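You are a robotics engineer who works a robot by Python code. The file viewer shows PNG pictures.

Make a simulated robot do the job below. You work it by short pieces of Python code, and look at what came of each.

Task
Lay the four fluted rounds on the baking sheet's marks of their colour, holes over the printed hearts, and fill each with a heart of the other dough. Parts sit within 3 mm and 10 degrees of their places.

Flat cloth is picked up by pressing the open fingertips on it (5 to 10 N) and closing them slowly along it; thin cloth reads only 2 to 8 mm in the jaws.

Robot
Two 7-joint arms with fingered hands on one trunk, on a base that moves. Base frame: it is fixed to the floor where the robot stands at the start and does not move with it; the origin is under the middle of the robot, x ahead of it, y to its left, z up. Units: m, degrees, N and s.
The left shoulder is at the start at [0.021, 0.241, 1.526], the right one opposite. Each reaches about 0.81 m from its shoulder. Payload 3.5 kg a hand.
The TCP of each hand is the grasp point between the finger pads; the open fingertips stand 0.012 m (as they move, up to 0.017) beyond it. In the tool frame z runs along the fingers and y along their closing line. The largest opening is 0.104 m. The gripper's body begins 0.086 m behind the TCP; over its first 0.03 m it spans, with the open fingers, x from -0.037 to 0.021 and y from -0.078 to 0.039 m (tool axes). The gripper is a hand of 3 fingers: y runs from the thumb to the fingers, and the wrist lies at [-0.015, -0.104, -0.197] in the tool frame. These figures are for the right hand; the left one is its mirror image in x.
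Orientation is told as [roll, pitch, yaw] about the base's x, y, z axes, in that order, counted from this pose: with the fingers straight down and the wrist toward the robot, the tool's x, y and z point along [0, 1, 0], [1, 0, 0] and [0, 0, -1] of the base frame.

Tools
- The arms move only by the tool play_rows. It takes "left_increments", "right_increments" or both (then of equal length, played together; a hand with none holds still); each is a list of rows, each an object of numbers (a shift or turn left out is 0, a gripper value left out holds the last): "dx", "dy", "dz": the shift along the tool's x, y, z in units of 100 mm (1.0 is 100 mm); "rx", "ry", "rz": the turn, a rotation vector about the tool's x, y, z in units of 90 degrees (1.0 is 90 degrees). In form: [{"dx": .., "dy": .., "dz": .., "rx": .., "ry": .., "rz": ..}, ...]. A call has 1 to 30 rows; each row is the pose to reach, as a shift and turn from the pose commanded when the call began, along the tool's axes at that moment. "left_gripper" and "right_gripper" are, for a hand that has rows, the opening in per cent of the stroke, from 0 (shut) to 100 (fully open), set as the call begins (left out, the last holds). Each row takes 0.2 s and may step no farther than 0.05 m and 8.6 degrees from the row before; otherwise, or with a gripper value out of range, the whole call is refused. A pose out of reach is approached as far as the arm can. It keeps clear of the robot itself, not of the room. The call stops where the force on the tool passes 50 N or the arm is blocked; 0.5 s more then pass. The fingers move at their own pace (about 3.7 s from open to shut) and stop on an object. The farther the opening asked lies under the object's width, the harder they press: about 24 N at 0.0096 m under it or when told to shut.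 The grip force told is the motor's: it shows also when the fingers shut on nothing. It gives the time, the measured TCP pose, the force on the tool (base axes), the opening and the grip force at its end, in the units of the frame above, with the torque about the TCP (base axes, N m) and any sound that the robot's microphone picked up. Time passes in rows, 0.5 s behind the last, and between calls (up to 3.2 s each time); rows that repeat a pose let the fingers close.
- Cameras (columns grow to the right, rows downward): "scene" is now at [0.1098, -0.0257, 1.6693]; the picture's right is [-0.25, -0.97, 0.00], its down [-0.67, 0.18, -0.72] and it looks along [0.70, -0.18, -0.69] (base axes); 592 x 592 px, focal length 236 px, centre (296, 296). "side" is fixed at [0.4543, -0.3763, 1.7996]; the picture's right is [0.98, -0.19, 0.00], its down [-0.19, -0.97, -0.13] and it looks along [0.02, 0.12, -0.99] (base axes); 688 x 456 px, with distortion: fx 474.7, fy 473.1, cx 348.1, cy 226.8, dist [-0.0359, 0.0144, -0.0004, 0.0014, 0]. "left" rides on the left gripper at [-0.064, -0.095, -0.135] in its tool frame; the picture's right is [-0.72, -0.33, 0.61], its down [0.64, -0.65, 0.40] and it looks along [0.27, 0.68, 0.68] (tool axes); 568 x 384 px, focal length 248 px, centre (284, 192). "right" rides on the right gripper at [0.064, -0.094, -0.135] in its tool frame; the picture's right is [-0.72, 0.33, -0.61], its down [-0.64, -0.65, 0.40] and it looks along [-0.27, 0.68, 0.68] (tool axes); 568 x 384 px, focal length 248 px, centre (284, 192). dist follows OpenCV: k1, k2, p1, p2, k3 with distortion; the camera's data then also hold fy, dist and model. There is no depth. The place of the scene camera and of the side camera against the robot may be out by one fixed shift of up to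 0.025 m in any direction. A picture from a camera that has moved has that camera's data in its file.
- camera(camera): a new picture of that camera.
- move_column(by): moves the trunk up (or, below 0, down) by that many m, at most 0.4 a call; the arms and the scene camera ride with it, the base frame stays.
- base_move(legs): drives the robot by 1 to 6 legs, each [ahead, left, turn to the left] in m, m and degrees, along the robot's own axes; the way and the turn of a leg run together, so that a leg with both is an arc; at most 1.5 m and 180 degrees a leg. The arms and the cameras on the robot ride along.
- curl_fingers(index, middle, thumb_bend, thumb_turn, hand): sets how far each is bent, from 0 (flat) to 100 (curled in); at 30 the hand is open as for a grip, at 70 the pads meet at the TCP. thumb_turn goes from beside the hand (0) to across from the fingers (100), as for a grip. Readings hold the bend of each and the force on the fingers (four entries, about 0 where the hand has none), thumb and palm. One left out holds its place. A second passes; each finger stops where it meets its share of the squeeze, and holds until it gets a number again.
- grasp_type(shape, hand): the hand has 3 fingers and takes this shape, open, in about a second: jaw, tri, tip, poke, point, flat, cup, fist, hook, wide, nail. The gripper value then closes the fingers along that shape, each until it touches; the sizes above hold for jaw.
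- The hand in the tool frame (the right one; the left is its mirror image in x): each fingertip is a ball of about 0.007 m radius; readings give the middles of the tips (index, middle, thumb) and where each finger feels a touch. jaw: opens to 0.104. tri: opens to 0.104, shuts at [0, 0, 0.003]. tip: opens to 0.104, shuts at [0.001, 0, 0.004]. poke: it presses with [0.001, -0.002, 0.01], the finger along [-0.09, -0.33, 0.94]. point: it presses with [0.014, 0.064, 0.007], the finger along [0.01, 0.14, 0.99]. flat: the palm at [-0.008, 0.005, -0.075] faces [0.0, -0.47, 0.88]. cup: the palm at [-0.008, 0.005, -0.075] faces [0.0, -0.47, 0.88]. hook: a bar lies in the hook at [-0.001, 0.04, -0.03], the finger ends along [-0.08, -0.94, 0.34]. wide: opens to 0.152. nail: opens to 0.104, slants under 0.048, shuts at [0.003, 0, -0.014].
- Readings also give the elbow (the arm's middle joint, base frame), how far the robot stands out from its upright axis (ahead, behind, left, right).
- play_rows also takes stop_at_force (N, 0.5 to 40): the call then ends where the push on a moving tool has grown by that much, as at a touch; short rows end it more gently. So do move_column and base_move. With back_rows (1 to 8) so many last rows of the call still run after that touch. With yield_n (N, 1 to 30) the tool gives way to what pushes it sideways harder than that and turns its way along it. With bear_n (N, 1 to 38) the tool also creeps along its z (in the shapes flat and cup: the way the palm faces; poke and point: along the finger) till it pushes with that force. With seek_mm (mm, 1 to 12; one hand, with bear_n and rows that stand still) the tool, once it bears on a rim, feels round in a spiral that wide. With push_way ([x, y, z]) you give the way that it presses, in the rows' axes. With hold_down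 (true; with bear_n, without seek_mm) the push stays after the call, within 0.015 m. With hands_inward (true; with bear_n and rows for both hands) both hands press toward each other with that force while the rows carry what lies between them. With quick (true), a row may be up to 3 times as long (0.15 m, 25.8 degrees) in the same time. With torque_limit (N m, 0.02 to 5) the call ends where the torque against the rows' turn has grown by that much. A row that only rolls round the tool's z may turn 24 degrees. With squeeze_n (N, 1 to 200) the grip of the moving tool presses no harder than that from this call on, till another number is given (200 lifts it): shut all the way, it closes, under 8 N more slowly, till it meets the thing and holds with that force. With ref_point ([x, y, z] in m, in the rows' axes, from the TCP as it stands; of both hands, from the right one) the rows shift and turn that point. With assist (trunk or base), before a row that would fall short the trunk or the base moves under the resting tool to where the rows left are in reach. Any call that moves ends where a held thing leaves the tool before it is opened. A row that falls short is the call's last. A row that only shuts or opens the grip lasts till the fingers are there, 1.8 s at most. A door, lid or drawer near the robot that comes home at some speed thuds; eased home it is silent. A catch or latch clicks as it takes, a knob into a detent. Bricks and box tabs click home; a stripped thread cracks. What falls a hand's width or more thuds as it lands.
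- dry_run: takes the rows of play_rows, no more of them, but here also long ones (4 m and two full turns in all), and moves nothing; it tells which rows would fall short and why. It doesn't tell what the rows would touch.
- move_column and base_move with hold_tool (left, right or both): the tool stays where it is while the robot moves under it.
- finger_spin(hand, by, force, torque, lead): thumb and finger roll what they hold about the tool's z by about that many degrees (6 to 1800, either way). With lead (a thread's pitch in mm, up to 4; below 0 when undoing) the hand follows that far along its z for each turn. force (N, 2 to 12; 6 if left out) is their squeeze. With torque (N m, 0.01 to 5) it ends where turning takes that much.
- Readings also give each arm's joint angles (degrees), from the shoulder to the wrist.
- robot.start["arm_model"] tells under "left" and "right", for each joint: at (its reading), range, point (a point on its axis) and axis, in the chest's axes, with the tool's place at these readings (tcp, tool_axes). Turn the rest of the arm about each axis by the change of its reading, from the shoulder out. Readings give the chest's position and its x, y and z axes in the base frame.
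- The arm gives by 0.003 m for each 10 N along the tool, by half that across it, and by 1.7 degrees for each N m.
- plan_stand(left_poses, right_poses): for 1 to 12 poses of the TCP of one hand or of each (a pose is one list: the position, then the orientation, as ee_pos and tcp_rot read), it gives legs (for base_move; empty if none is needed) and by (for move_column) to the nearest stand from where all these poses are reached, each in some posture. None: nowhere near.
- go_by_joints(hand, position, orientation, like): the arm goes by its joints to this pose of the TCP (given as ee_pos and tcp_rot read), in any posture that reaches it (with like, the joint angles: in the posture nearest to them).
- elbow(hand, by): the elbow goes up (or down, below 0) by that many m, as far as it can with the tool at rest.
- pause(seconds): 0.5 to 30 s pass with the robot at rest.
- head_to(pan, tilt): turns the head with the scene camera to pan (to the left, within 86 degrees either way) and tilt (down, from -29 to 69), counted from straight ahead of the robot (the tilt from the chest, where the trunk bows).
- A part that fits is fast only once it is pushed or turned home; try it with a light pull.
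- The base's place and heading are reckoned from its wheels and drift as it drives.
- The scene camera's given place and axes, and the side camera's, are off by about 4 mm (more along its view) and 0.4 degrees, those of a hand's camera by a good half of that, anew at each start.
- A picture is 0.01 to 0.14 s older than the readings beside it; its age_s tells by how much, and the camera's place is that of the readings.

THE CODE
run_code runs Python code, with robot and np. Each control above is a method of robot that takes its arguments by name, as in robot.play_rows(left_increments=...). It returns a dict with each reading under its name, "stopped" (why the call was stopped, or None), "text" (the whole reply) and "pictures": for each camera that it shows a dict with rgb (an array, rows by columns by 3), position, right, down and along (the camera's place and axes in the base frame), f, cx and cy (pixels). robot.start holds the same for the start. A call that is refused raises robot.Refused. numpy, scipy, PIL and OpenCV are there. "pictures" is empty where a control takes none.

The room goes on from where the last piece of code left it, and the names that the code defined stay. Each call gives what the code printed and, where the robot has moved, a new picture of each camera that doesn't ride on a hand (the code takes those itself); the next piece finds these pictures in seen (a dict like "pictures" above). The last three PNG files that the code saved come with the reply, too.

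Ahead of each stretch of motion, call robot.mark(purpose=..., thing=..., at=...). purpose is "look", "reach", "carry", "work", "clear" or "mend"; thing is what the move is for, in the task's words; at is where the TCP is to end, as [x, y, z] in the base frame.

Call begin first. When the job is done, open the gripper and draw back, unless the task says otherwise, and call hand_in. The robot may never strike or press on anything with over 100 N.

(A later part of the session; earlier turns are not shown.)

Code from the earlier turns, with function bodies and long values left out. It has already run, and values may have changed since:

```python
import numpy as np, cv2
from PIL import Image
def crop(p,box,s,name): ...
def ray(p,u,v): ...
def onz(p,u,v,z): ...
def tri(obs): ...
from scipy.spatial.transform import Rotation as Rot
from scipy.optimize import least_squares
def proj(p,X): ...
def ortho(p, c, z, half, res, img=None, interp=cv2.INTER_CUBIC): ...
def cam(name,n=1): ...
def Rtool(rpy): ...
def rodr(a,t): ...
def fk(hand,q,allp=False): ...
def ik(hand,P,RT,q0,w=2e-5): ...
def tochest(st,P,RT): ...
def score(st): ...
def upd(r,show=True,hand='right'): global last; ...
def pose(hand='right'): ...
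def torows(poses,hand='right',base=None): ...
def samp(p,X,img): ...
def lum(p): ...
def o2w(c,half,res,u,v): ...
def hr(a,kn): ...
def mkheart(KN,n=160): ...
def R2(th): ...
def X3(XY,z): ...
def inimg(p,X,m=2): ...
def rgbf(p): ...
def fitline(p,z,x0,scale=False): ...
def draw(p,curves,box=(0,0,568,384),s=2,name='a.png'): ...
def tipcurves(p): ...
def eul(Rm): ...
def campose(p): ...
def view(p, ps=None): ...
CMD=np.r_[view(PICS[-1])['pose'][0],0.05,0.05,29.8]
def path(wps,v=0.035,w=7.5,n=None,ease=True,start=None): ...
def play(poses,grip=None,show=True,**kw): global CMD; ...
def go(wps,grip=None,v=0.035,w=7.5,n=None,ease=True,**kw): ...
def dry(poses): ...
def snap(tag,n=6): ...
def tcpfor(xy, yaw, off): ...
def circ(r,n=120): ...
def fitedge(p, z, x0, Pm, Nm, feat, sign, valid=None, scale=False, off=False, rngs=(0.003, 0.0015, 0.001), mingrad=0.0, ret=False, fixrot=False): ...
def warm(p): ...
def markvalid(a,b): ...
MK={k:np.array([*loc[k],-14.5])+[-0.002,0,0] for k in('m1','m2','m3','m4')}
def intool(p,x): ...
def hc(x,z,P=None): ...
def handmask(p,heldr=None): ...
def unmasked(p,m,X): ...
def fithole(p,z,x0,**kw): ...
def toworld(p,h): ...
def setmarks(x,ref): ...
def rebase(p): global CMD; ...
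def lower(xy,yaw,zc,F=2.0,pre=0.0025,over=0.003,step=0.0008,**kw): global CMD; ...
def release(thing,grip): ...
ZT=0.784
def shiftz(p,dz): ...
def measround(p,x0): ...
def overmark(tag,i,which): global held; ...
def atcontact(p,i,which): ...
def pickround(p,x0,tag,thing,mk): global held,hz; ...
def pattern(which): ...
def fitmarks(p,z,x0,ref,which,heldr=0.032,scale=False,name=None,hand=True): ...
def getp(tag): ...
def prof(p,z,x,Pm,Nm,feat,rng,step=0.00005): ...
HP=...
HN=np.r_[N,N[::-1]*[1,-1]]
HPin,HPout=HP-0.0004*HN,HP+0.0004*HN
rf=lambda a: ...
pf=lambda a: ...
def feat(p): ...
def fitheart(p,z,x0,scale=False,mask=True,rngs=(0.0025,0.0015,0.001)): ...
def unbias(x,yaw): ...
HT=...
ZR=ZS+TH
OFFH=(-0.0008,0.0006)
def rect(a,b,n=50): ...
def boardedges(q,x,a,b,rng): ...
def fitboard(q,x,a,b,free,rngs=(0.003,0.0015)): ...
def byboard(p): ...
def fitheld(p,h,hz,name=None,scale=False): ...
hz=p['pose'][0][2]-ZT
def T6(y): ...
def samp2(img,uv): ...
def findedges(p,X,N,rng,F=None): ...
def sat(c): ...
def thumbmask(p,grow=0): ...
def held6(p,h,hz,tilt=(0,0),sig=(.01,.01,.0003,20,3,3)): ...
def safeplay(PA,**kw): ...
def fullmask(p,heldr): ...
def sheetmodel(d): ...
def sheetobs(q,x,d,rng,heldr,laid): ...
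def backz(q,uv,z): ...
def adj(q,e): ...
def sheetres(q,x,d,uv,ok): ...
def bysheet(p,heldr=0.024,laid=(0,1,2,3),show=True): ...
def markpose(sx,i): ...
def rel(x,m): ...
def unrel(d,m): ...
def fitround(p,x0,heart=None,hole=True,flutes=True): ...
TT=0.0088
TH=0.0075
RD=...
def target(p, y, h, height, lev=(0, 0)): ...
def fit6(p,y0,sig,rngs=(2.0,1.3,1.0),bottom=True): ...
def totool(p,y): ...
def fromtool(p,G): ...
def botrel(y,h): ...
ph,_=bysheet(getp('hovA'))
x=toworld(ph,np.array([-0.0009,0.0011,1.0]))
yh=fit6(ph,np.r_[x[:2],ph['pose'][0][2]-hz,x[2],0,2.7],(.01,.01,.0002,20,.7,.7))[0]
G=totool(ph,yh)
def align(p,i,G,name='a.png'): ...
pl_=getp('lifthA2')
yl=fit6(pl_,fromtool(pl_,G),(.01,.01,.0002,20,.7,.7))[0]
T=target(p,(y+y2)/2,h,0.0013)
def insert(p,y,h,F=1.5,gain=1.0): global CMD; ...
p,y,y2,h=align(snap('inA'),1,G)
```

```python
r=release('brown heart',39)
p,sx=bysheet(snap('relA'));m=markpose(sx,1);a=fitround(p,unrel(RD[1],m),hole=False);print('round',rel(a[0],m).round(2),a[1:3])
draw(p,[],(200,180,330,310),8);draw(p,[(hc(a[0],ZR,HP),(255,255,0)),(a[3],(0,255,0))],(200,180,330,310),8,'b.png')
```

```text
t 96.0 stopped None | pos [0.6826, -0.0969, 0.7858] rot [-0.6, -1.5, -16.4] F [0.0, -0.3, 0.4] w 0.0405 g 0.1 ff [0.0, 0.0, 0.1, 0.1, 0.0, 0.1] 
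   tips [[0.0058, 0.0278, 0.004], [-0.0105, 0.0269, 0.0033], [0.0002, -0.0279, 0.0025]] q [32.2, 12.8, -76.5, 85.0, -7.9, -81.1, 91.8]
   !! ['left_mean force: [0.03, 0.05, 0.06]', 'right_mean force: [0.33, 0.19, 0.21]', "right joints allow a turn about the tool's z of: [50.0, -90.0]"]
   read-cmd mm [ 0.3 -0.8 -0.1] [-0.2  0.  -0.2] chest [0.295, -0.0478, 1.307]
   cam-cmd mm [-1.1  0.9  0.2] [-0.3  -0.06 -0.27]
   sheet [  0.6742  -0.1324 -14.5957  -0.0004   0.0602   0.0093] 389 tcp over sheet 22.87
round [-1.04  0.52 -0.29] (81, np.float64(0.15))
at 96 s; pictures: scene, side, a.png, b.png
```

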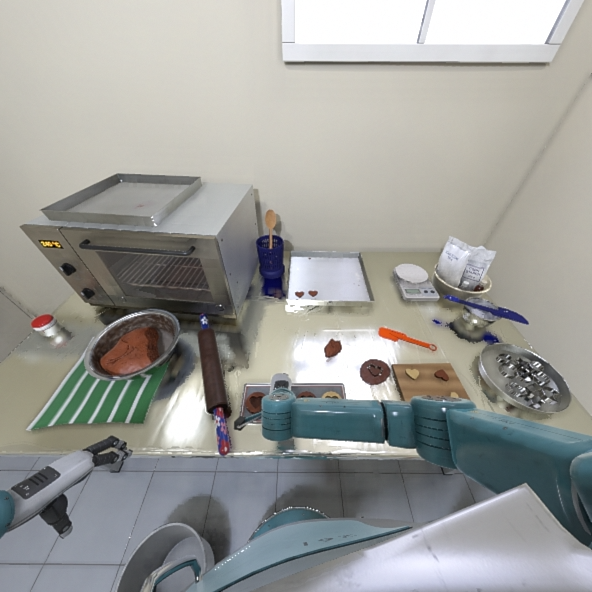

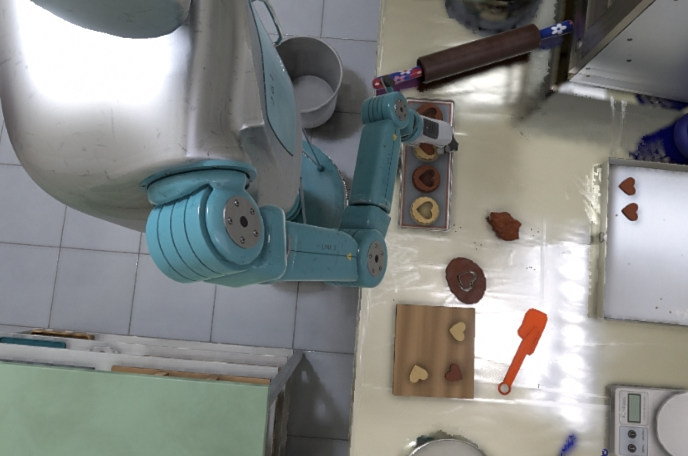

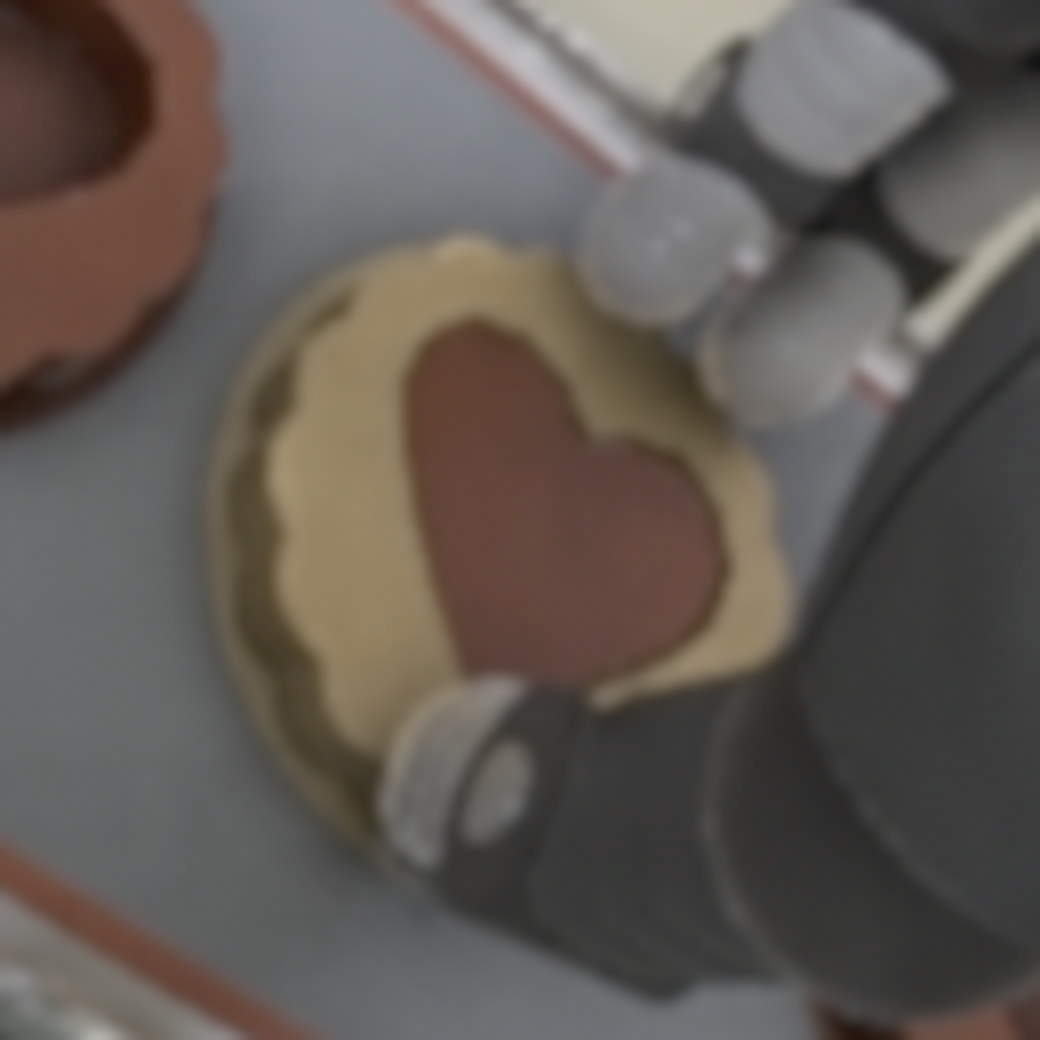

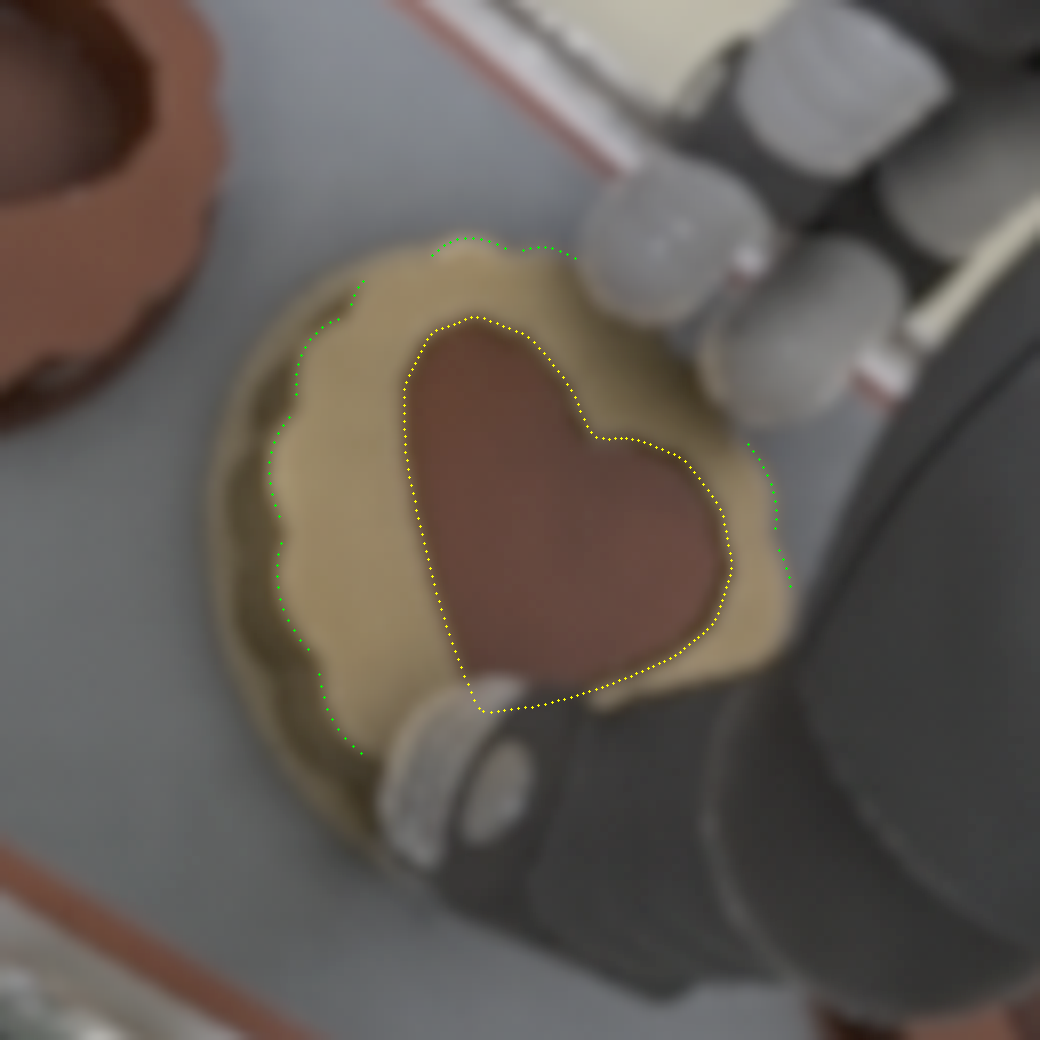

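```python
def gotoheart(k,yaw,off,thing,grip=45):
    t=tcpfor(HT[k],yaw,off);dy=yaw-CMD[5]
    PA=path([CMD+[0,0,0.014,0,0,0],np.r_[CMD[:3]+[-0.012,-0.06,0.048],0,0,CMD[5]+0.12*dy],[t[0]+0.004,t[1]+0.035,0.826,0,0,yaw-0.07*dy],[*t,0.802,0,0,yaw]],w=6.5)
    robot.mark(purpose='reach',thing=thing,at=[*map(float,t),0.7896])
    r=safeplay(PA,grip=grip)
    p=snap('ath'+k);q=byboard(p);a=fitheart(q,ZT,HT[k]);print(a,fitheart(q,ZT,a[0],scale=True),q['pose'])
    draw(q,[(hc(a[0],ZT,HPin),(255,255,0))],(130,140,400,384),4)
    s2=cam('side',4);Image.fromarray(ortho(s2,(0.68,-0.137),0.7635,(0.1,0.18),0.0003)).save('c.png')
    return p,q,a[0]
p,q,x=gotoheart('B',-18.7,OFFH,'light heart')
```

```text
t 99.5 stopped None | pos [0.6582, -0.5052, 0.8008] rot [0.2, 0.1, -18.6] F [0.4, 0.7, -0.1] w 0.0455 g 0.2 ff [0.0, 0.0, 0.1, 0.1, 0.0, 0.1] 
   tips [[0.0058, 0.0299, 0.004], [-0.0109, 0.0298, 0.004], [0.0, -0.0307, 0.0029]] q [22.6, 70.4, -65.4, 93.9, 9.4, -34.0, 88.1]
   !! ["right joints allow a turn about the tool's z of: [160.0, -30.0]"]
   read-cmd mm [-0.5 -1.4 -1.2] [0.2 0.1 0.1] chest [0.2946, -0.0461, 1.3073]
   cam-cmd mm [1.  0.  1.5] [0.23 0.07 0.13]
   board [  0.6027  -0.5341 -13.8889   1.0048   1.0048] [11  0 36 23] 0.09 dz -0.77
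(array([  0.6587,  -0.5044, -18.3543,   1.    ,   0.0001]), 119, 0.107) (array([  0.6587,  -0.5044, -18.4313,   1.0038,   0.    ]), 119, 0.137) (array([ 0.6589, -0.5045,  0.8014]), array([  0.2143,   0.0835, -18.5828]))
at 99 s; pictures: scene, side, a.png, c.png
```

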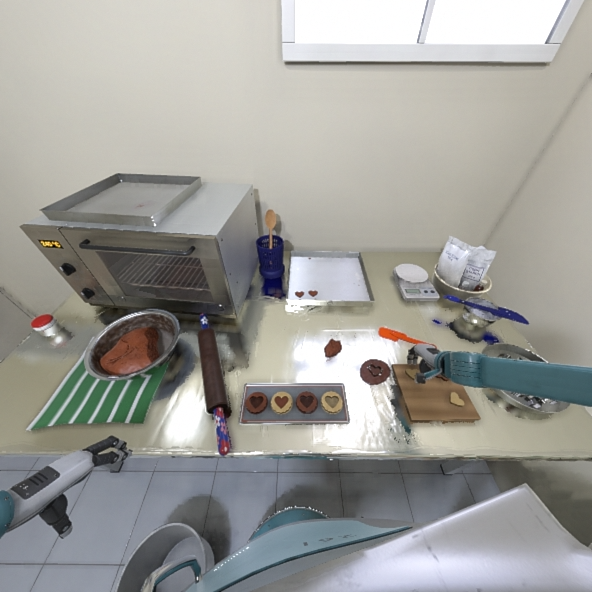

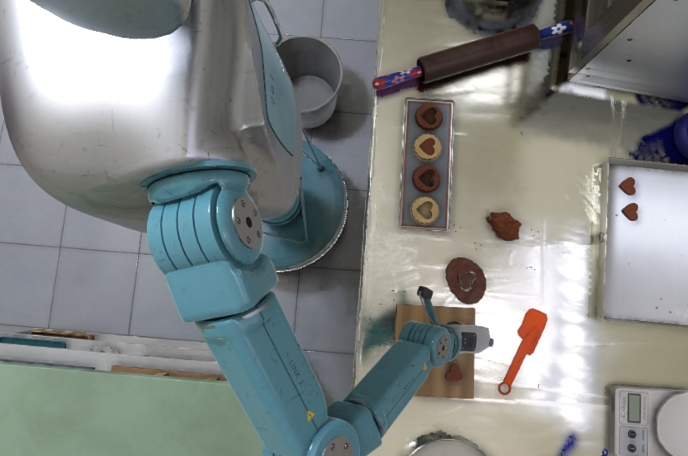

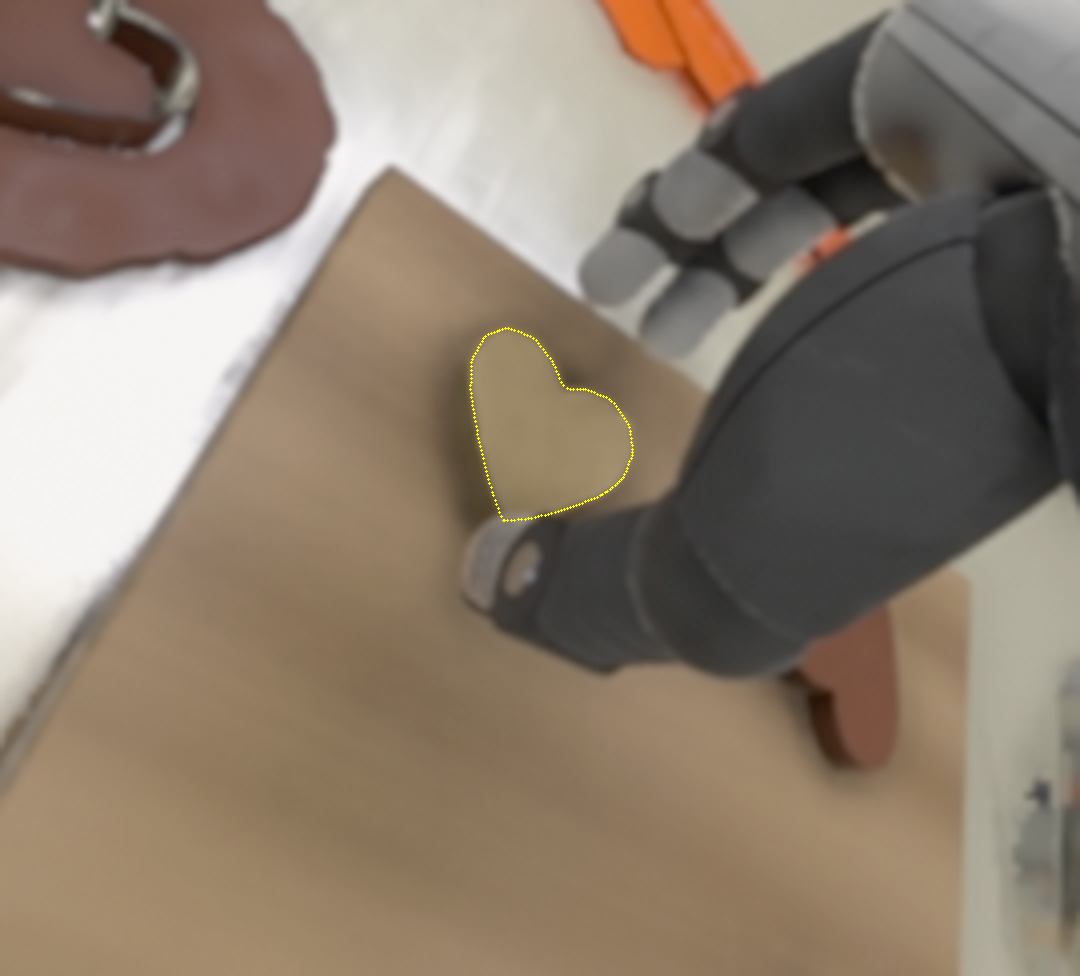

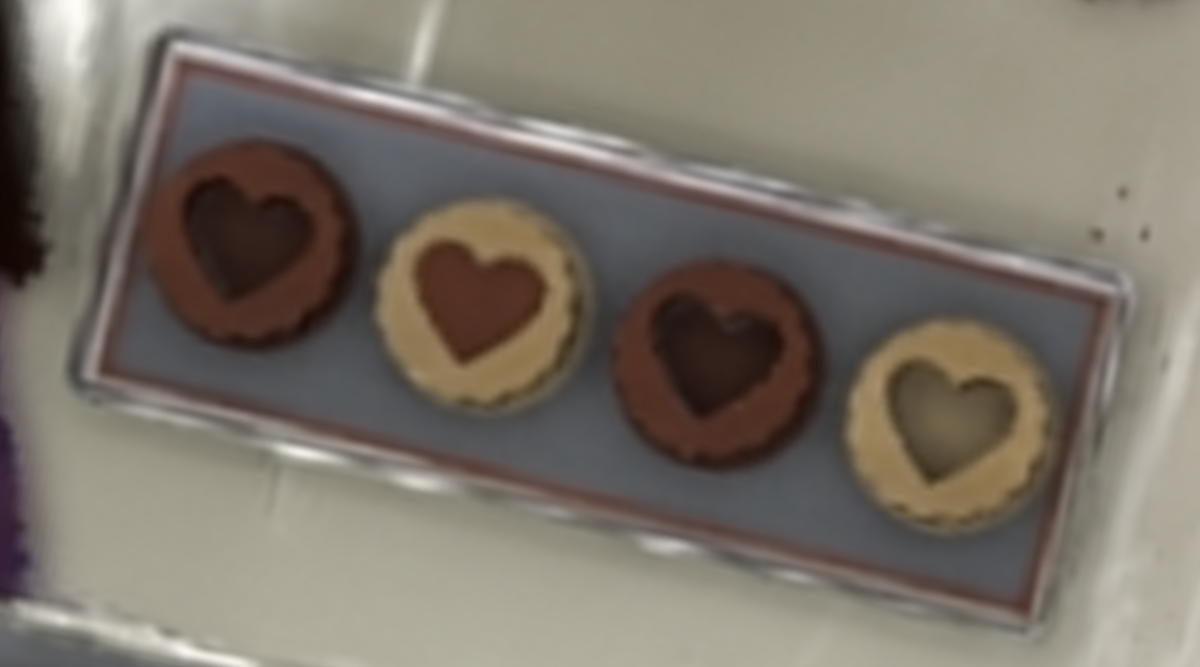

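```python
def bias(tags,k):
    out=[]
    for tag in tags:
        a=measround(getp(tag),HT[k])[0]['pose'][0][2];b=byboard(getp(tag))['pose'][0][2];out.append(a-b)
    print(tags,np.round(np.array(out)*1000,2));return np.mean(out)
bA=bias(('atA','touchA','gripA'),'A');bB=bias(('atB','gripB'),'B')
print('A grips',[byboard(getp(t_))['pose'][0][2]+bA-ZT for t_ in('griphA','griphA2')])
q=shiftz(q,bB);print(q['pose'],fitheart(q,ZT,x,scale=True))
```

```text
round [ 0.5759 -0.4845 21.3147  1.    ] 160 0.05 tcp z 0.7971490557797776
   board [  0.6005  -0.5361 -13.7921   0.9936   0.9936] [15 29 28 16] 0.1 dz 0.99
   round [ 0.5768 -0.4844 21.3878  1.    ] 160 0.05 tcp z 0.7886853177321425
   board [  0.601   -0.5357 -13.6858   0.9905   0.9905] [15 30 27 17] 0.11 dz 1.4
   round [ 0.5749 -0.4855 21.6457  1.    ] 160 0.054 tcp z 0.788983699454304
   board [  0.6002  -0.5362 -13.6406   0.9908   0.9908] [15 30 28 17] 0.1 dz 1.35
('atA', 'touchA', 'gripA') [-0.45 -0.49 -0.55]
   round [  0.6569  -0.5036 -19.7002   1.    ] 160 0.05 tcp z 0.8047061098109188
   board [  0.602   -0.5333 -13.8582   1.0063   1.0063] [22  0 35 23] 0.11 dz -1.02
   round [  0.6599  -0.5056 -18.6739   1.    ] 150 0.085 tcp z 0.7899188376380822
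   board [  0.6026  -0.5341 -13.8801   1.0101   1.0101] [10  0 33 24] 0.07 dz -1.48
('atB', 'gripB') [2.05 1.77]
   board [  0.6005  -0.5364 -13.7074   0.9918   0.9918] [14 31 29 18] 0.1 dz 1.23
   board [  0.6004  -0.5368 -13.6815   0.9929   0.9929] [11 32 31 24] 0.11 dz 1.07
A grips [np.float64(0.007466965866599895), np.float64(0.006441542192349159)]
(array([ 0.6589, -0.5045,  0.8033]), array([  0.2143,   0.0835, -18.5828])) (array([  0.6596,  -0.5055, -18.4074,   1.0157,   0.    ]), 117, 0.141)
at 99 s; pictures: none, as the robot has not moved
```

```python
def pickheart(q,x,k,b,gamma,off,thing,mk,zt=0.7894):
    global hz,G
    x=fitheart(q,ZT,x)[0];rebase(q);yaw=x[2]+gamma;yaw-=360*round((yaw-CMD[5])/360);t=tcpfor(x,yaw,off)
    r=play(path([[*t,0.797,0,0,yaw],[*t,zt,0,0,yaw]],v=0.004,ease=False))
    p=shiftz(byboard(snap('lowh'+k)),b);a=fitheart(p,ZT,x);h=intool(p,a[0]);hz=p['pose'][0][2]-ZT;print('   heart in tool',h,a[1:],hz)
    draw(p,[(hc(a[0],ZT,HPin),(255,255,0))],(210,180,330,300),9)
    c=CMD.copy()
    if np.linalg.norm(h[:2]-off)>0.002 or not 0.0044<hz<0.007: print('CHECK');return p
    if hz>0.006: c[2]-=hz-0.0054
    r=play([c,c,c],grip=0,squeeze_n=3)
    p=shiftz(byboard(snap('griph'+k)),b);hz=p['pose'][0][2]-ZT
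    y,n,e,X=fit6(p,np.r_[a[0][:2],ZT,a[0][2],0,0],(.01,.01,.00001,20,.01,.01),bottom=False,rngs=(3,1.5,1));G=totool(p,y);print('   gripped',intool(p,y[[0,1,3]]),hz,n,e)
    draw(p,[(X,(255,255,0))],(210,180,330,300),9,'b.png')
    if r['right_mean force'][2]>0.6 or r['right_grasp_force']<2.3: print('CHECK grip');return p
    robot.mark(purpose='carry',thing=thing,at=[float(MK[mk][0]),float(MK[mk][1]),0.785])
    c=CMD.copy();r=play([c+[0,0,dz,0,0,0] for dz in (0.002,0.006,0.013,0.022)])
    p=snap('lifth'+k);y,n,e,X=fit6(p,fromtool(p,G),(.01,.01,.0001,20,1.5,1.5));G=totool(p,y);print('   lifted',intool(p,y[[0,1,3]]),p['pose'][0][2]-y[2],y[4:],n,e)
    draw(p,[(X,(255,255,0))],(210,180,330,300),9)
    return p
q=shiftz(q,-0.00055)
p=pickheart(q,x,'B',bB-0.00055,0,OFFH,'light heart','m1')
```

```text
t 100.6 stopped None | pos [0.659, -0.5024, 0.7878] rot [0.1, 0.0, -18.6] F [-0.5, 0.8, -0.2] w 0.0455 g 0.1 ff [0.3, 0.0, 0.0, 0.1, 0.1, 0.0] 
   tips [[0.0058, 0.0299, 0.004], [-0.0109, 0.0298, 0.004], [0.0, -0.0307, 0.0029]] q [21.7, 68.2, -65.1, 91.3, 7.5, -33.2, 88.8]
   !! ['right_touch: [[0.0104, 0.0324, 0.0113], -, -]', "right joints allow a turn about the tool's z of: [150.0, -110.0]"]
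   read-cmd mm [ 0.   1.9 -1.6] [ 0.1  0.  -0.2] chest [0.2946, -0.0461, 1.3073]
   cam-cmd mm [-0.8  2.9 -0.9] [ 0.13  0.09 -0.23]
   board [  0.6025  -0.5329 -13.7941   1.0035   1.0035] [ 9  0 34 24] 0.08 dz -0.5
   heart in tool [-0.0025  0.0017 -0.0395] (96, 0.119) 0.005002830338297515
t 102.2 stopped None | pos [0.6588, -0.5024, 0.7877] rot [0.1, 0.1, -18.6] F [0.1, 0.1, 0.6] w 0.0284 g 3.4 ff [0.9, 1.4, 0.0, 0.0, 2.0, 0.1] 
   tips [[0.0058, 0.019, 0.0039], [-0.0112, 0.0214, 0.0041], [-0.0002, -0.0229, 0.0022]] q [21.7, 68.2, -65.1, 91.3, 7.6, -33.2, 88.8]
   !! ['left_mean force: [-0.03, -0.23, -0.14]', 'right_mean force: [-0.07, -0.21, 0.57]', 'right_touch: [[0.0063, 0.0136, 0.0036], [-0.0135, 0.0156, 0.0039], [-0.0026, -0.0178, 0.0023]]', "right joints allow a turn about the tool's z of: [150.0, -110.0]"]
   read-cmd mm [-0.2  1.9 -1.7] [ 0.1  0.1 -0.2] chest [0.2946, -0.0461, 1.3073]
   cam-cmd mm [-1.  3. -1.] [ 0.12  0.14 -0.26]
   board [  0.6026  -0.5329 -13.7911   1.0033   1.0033] [10  0 35 24] 0.12 dz -0.49
   gripped [-0.0021  0.0006 -0.6144] 0.004936216354445411 49 0.199
t 103.4 stopped None | pos [0.659, -0.5028, 0.8091] rot [0.1, 0.0, -18.6] F [-0.5, -0.8, -0.1] w 0.0281 g 3.1 ff [0.8, 1.2, 0.0, 0.0, 1.9, 0.1] 
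   tips [[0.0058, 0.019, 0.0039], [-0.0112, 0.0214, 0.0041], [-0.0002, -0.0229, 0.0022]] q [22.4, 71.4, -64.8, 95.8, 10.3, -35.1, 87.6]
   !! ['right_touch: [[0.0069, 0.0132, 0.0032], [-0.013, 0.0153, 0.0037], [-0.0036, -0.0176, 0.004]]', "right joints allow a turn about the tool's z of: [170.0, -30.0]"]
   read-cmd mm [ 0.   1.5 -2.3] [ 0.1  0.  -0.2] chest [0.2946, -0.0461, 1.3073]
   cam-cmd mm [-0.8  3.2 -1.3] [ 0.21  0.09 -0.21]
   lifted [-0.0038 -0.0015  4.3551] 0.00493312460484463 [0.3505 0.3546] 80 0.198
at 103 s; pictures: scene, side, b.png, a.png
```

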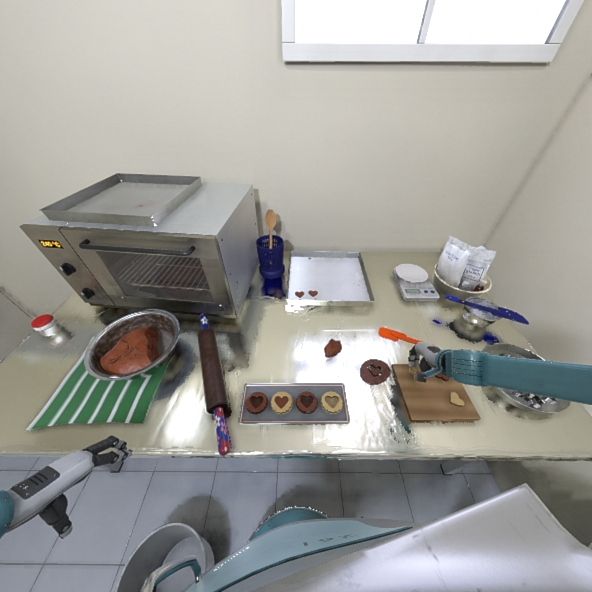

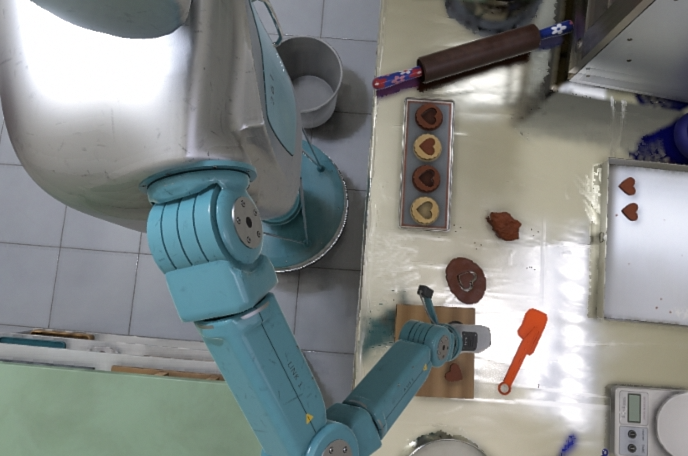

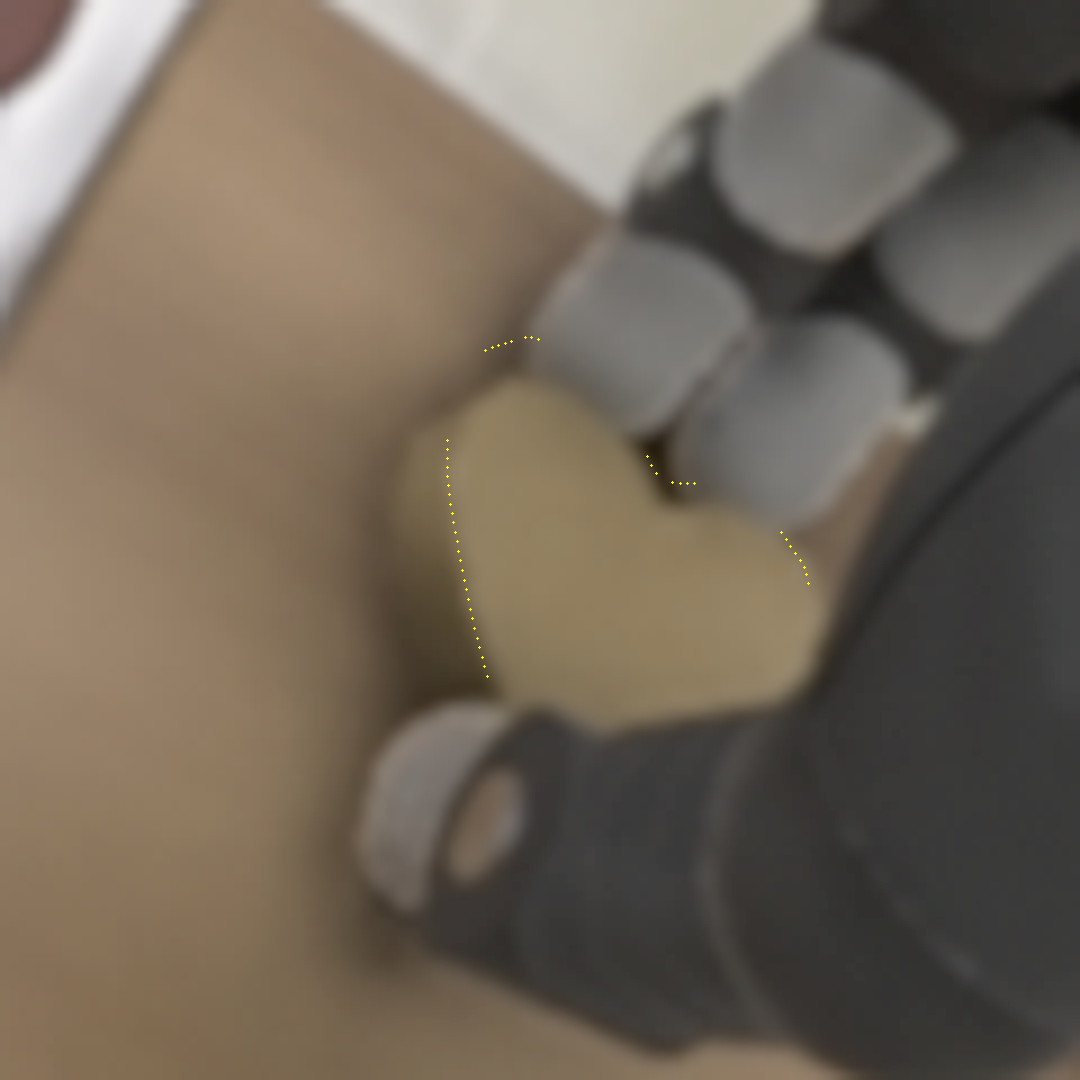

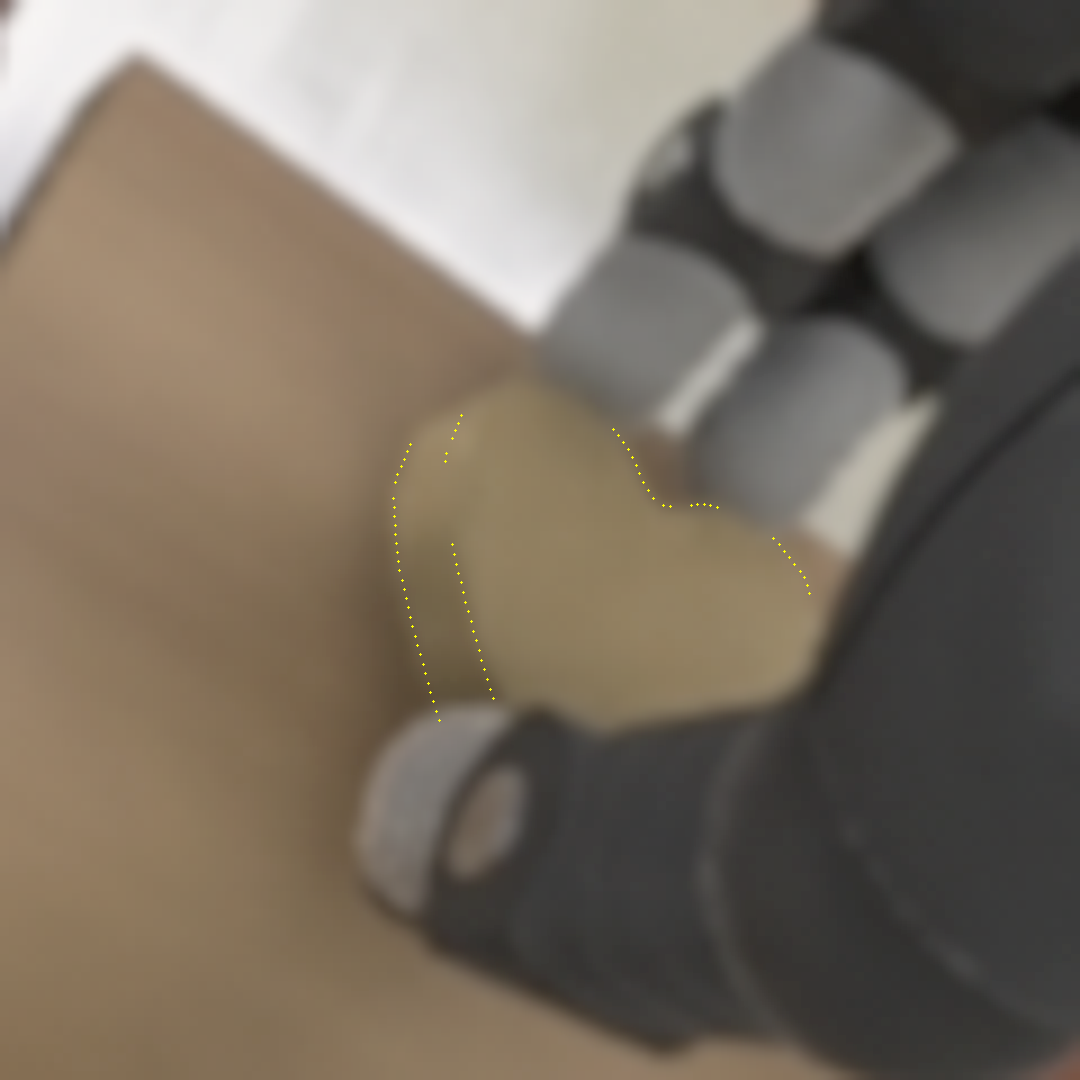

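```python
def carryheart(p,i,lev,mid):
    y=fromtool(p,G);h=unrel(RD[i],markpose(np.array([0.6743,-0.1318,-14.55]),i));h[2]=y[3]+((h[2]-y[3]-mid[1]+180)%360-180)+mid[1]
    T=target(p,y,h,0.009,lev);T[3:5]=eul(Rot.from_rotvec(np.r_[R2(h[2])@lev,0],degrees=True).as_matrix()@Rtool((0,0,T[5])))[:2];T[5]=CMD[5]+h[2]-y[3];dy=T[5]-CMD[5]
    PA=path([np.r_[CMD[:2]+0.18*(T[:2]-CMD[:2]),0.833,0,0,CMD[5]+mid[0]*dy],T+[-0.004,-0.02,0.02,0,0,-0.04*dy],T],w=mid[2])
    print(len(PA),T);return PA
hz=0.0047
r=safeplay(carryheart(p,0,(0,-1.2),(0.18,0,6.5)))
def hover(tag,i):
    global G
    p,sx=bysheet(snap(tag));y0=fromtool(p,G);y0[2]=(p['pose'][0]+Rtool(p['pose'][1])@np.r_[G[1][:2],hz])[2]
    y,n,e,X=fit6(p,y0,(.01,.01,.0001,20,1,1));G=totool(p,y);print('   held',intool(p,y[[0,1,3]]),G[1],y[4:],n,e)
    draw(p,[(X,(255,255,0))],(200,180,330,310),8,'b.png')
    return align(getp(tag),i,G)
p,y,y2,h=hover('hovB',0)
```

```text
17 [  0.7036  -0.0237   0.7943   0.0864  -1.1969 -19.3785]
t 107.3 stopped None | pos [0.7046, -0.0235, 0.7942] rot [0.0, -1.2, -19.3] F [-0.1, 0.4, 0.0] w 0.0281 g 2.5 ff [0.8, 1.2, 0.0, 0.1, 1.9, 0.0] 
   tips [[0.0058, 0.019, 0.0039], [-0.0112, 0.0214, 0.0041], [-0.0002, -0.0229, 0.0022]] q [37.1, -2.3, -77.5, 67.9, -6.0, -81.2, 94.7]
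   !! ['right_touch: [[0.007, 0.0134, 0.005], [-0.0125, 0.0149, 0.0045], [-0.0035, -0.0172, 0.0042]]', "right joints allow a turn about the tool's z of: [20.0, -80.0]"]
   read-cmd mm [ 1.   0.2 -0.1] [-0.1 -0.   0.1] chest [0.2943, -0.046, 1.3082]
   cam-cmd mm [ 0.4  3.  -0.9] [-0.1  -0.05  0.14]
   sheet [  0.6745  -0.1325 -14.4842  -0.0001  -0.1138  -0.0065] 313 tcp over sheet 31.03
   held [-0.0042 -0.0015  5.5241] [-0.0042 -0.0016  0.0047] [-0.0428 -0.8449] 83 0.183
   sheet [  0.6745  -0.1325 -14.4842  -0.0001  -0.1138  -0.0065] 313 tcp over sheet 31.03
   hole rel mark: map [-0.84  0.55 -0.7 ] direct [-0.57  0.39 -0.65] (117, np.float64(0.19))
   heart bottom - hole [x y yaw height tilts]: carried [-0.29  1.98  1.41  8.71 -0.04 -0.84] seen [-0.27  1.91  1.1   8.71 -0.04 -0.84] 64 0.109
at 107 s; pictures: scene, side, b.png, a.png
```

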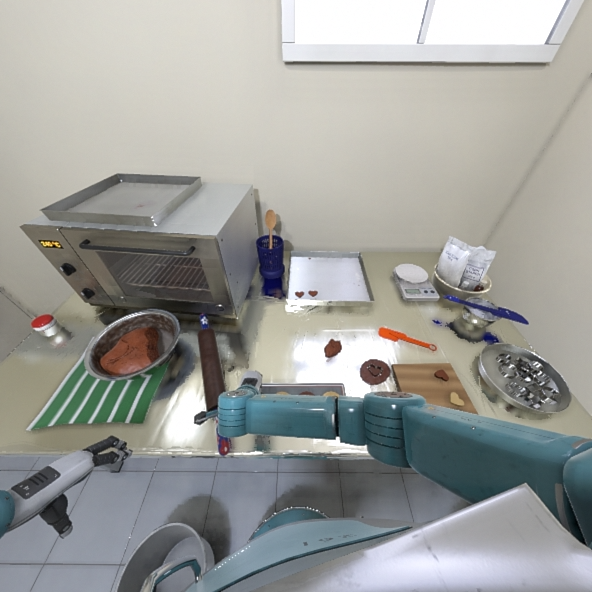

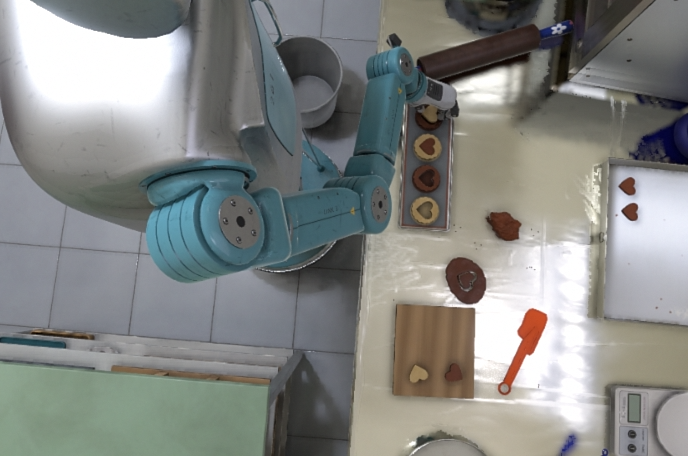

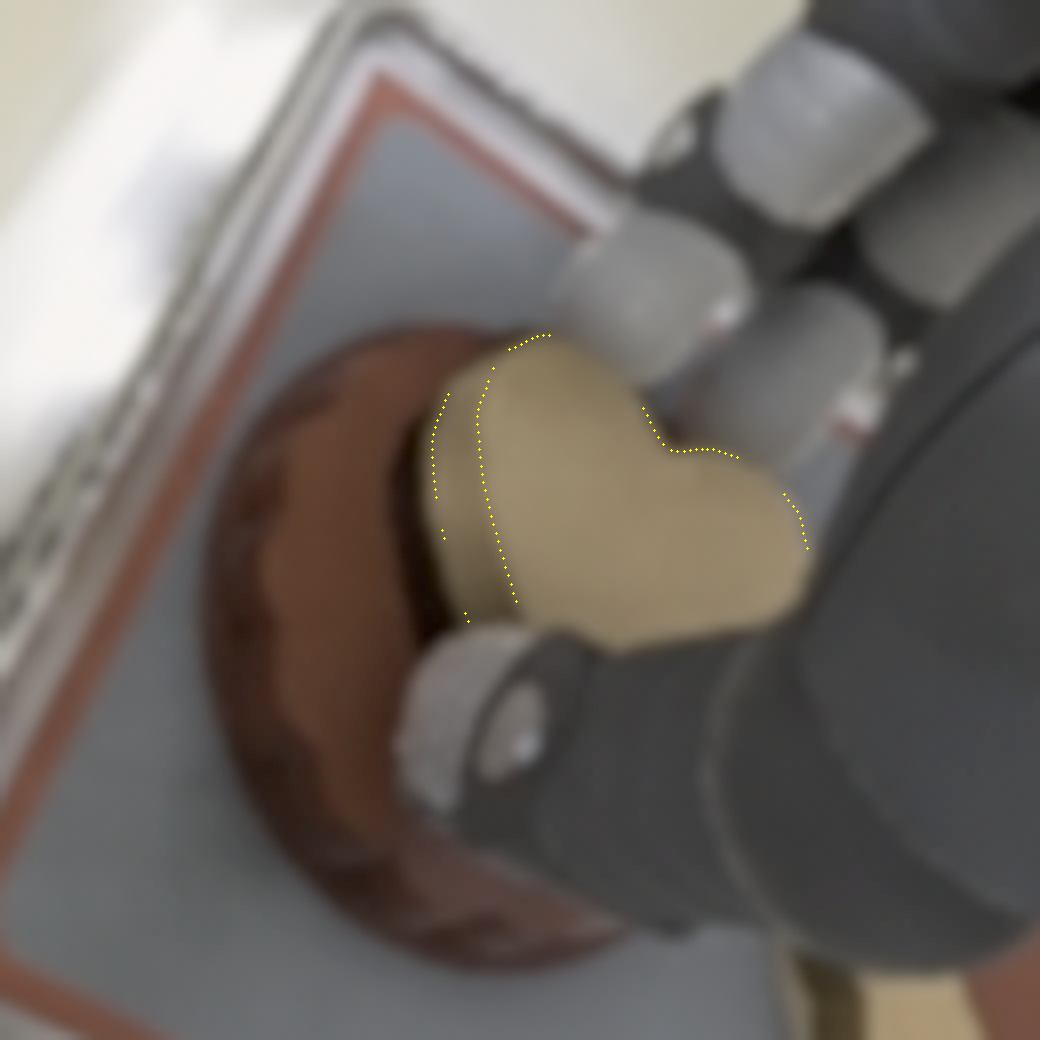

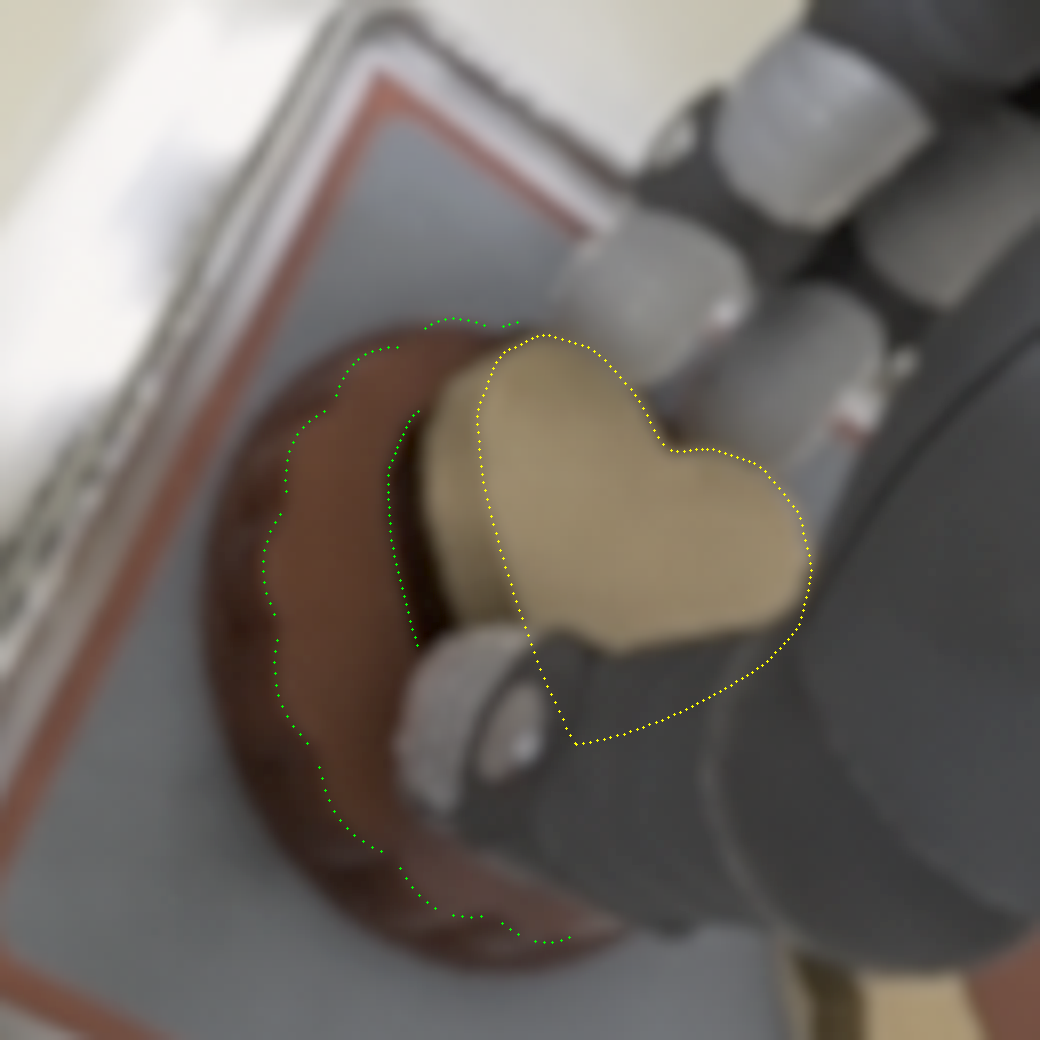

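```python
TH=0.009
y,n,e,X=fit6(p,y,(.01,.01,.0001,20,1,1));G=totool(p,y);print(botrel(y,h),n,e)
draw(p,[(X,(255,255,0))],(200,180,330,310),8,'b.png')
rebase(p);T=target(p,y,h,0.0022);print(T-CMD)
r=play([np.r_[T[:2],z,T[3:]] for z in np.linspace(CMD[2],T[2],4)[1:]])
p,y,y2,h=align(snap('nearB'),0,G)
```

```text
[-0.3   1.88  1.1   8.72 -0.22 -0.91] 93 0.125
[-0.0001 -0.0019 -0.0065  0.      0.     -1.0994]
t 108.2 stopped None | pos [0.7045, -0.0243, 0.7859] rot [0.1, -1.3, -20.6] F [0.0, -0.6, -0.4] w 0.0283 g 3.3 ff [1.0, 1.6, 0.0, 0.0, 2.3, 0.0] 
   tips [[0.0058, 0.019, 0.0039], [-0.0111, 0.0197, 0.0049], [-0.0002, -0.0229, 0.0022]] q [40.0, -2.2, -82.7, 66.0, -1.9, -80.7, 99.8]
   !! ['right_touch: [[0.0072, 0.0131, 0.0038], [-0.0135, 0.0151, 0.0034], [-0.0026, -0.0179, 0.0028]]', "right joints allow a turn about the tool's z of: [20.0, -90.0]"]
   read-cmd mm [ 0.3 -0.3 -1.3] [ 0.  -0.1 -0.2] chest [0.2944, -0.046, 1.3083]
   cam-cmd mm [-0.3 -0.5  0.5] [-0.01 -0.17 -0.22]
   sheet [  0.6741  -0.1323 -14.5481   0.      -0.0403  -0.0179] 302 tcp over sheet 24.14
   hole rel mark: map [-0.84  0.55 -0.7 ] direct [-0.87  0.34 -1.72] (94, np.float64(0.19))
   heart bottom - hole [x y yaw height tilts]: carried [ 0.57 -0.37  0.37  1.81 -0.06 -1.04] seen [ 0.67 -0.47  0.43  1.81 -0.06 -1.04] 69 0.139
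at 108 s; pictures: scene, side, b.png, a.png
```

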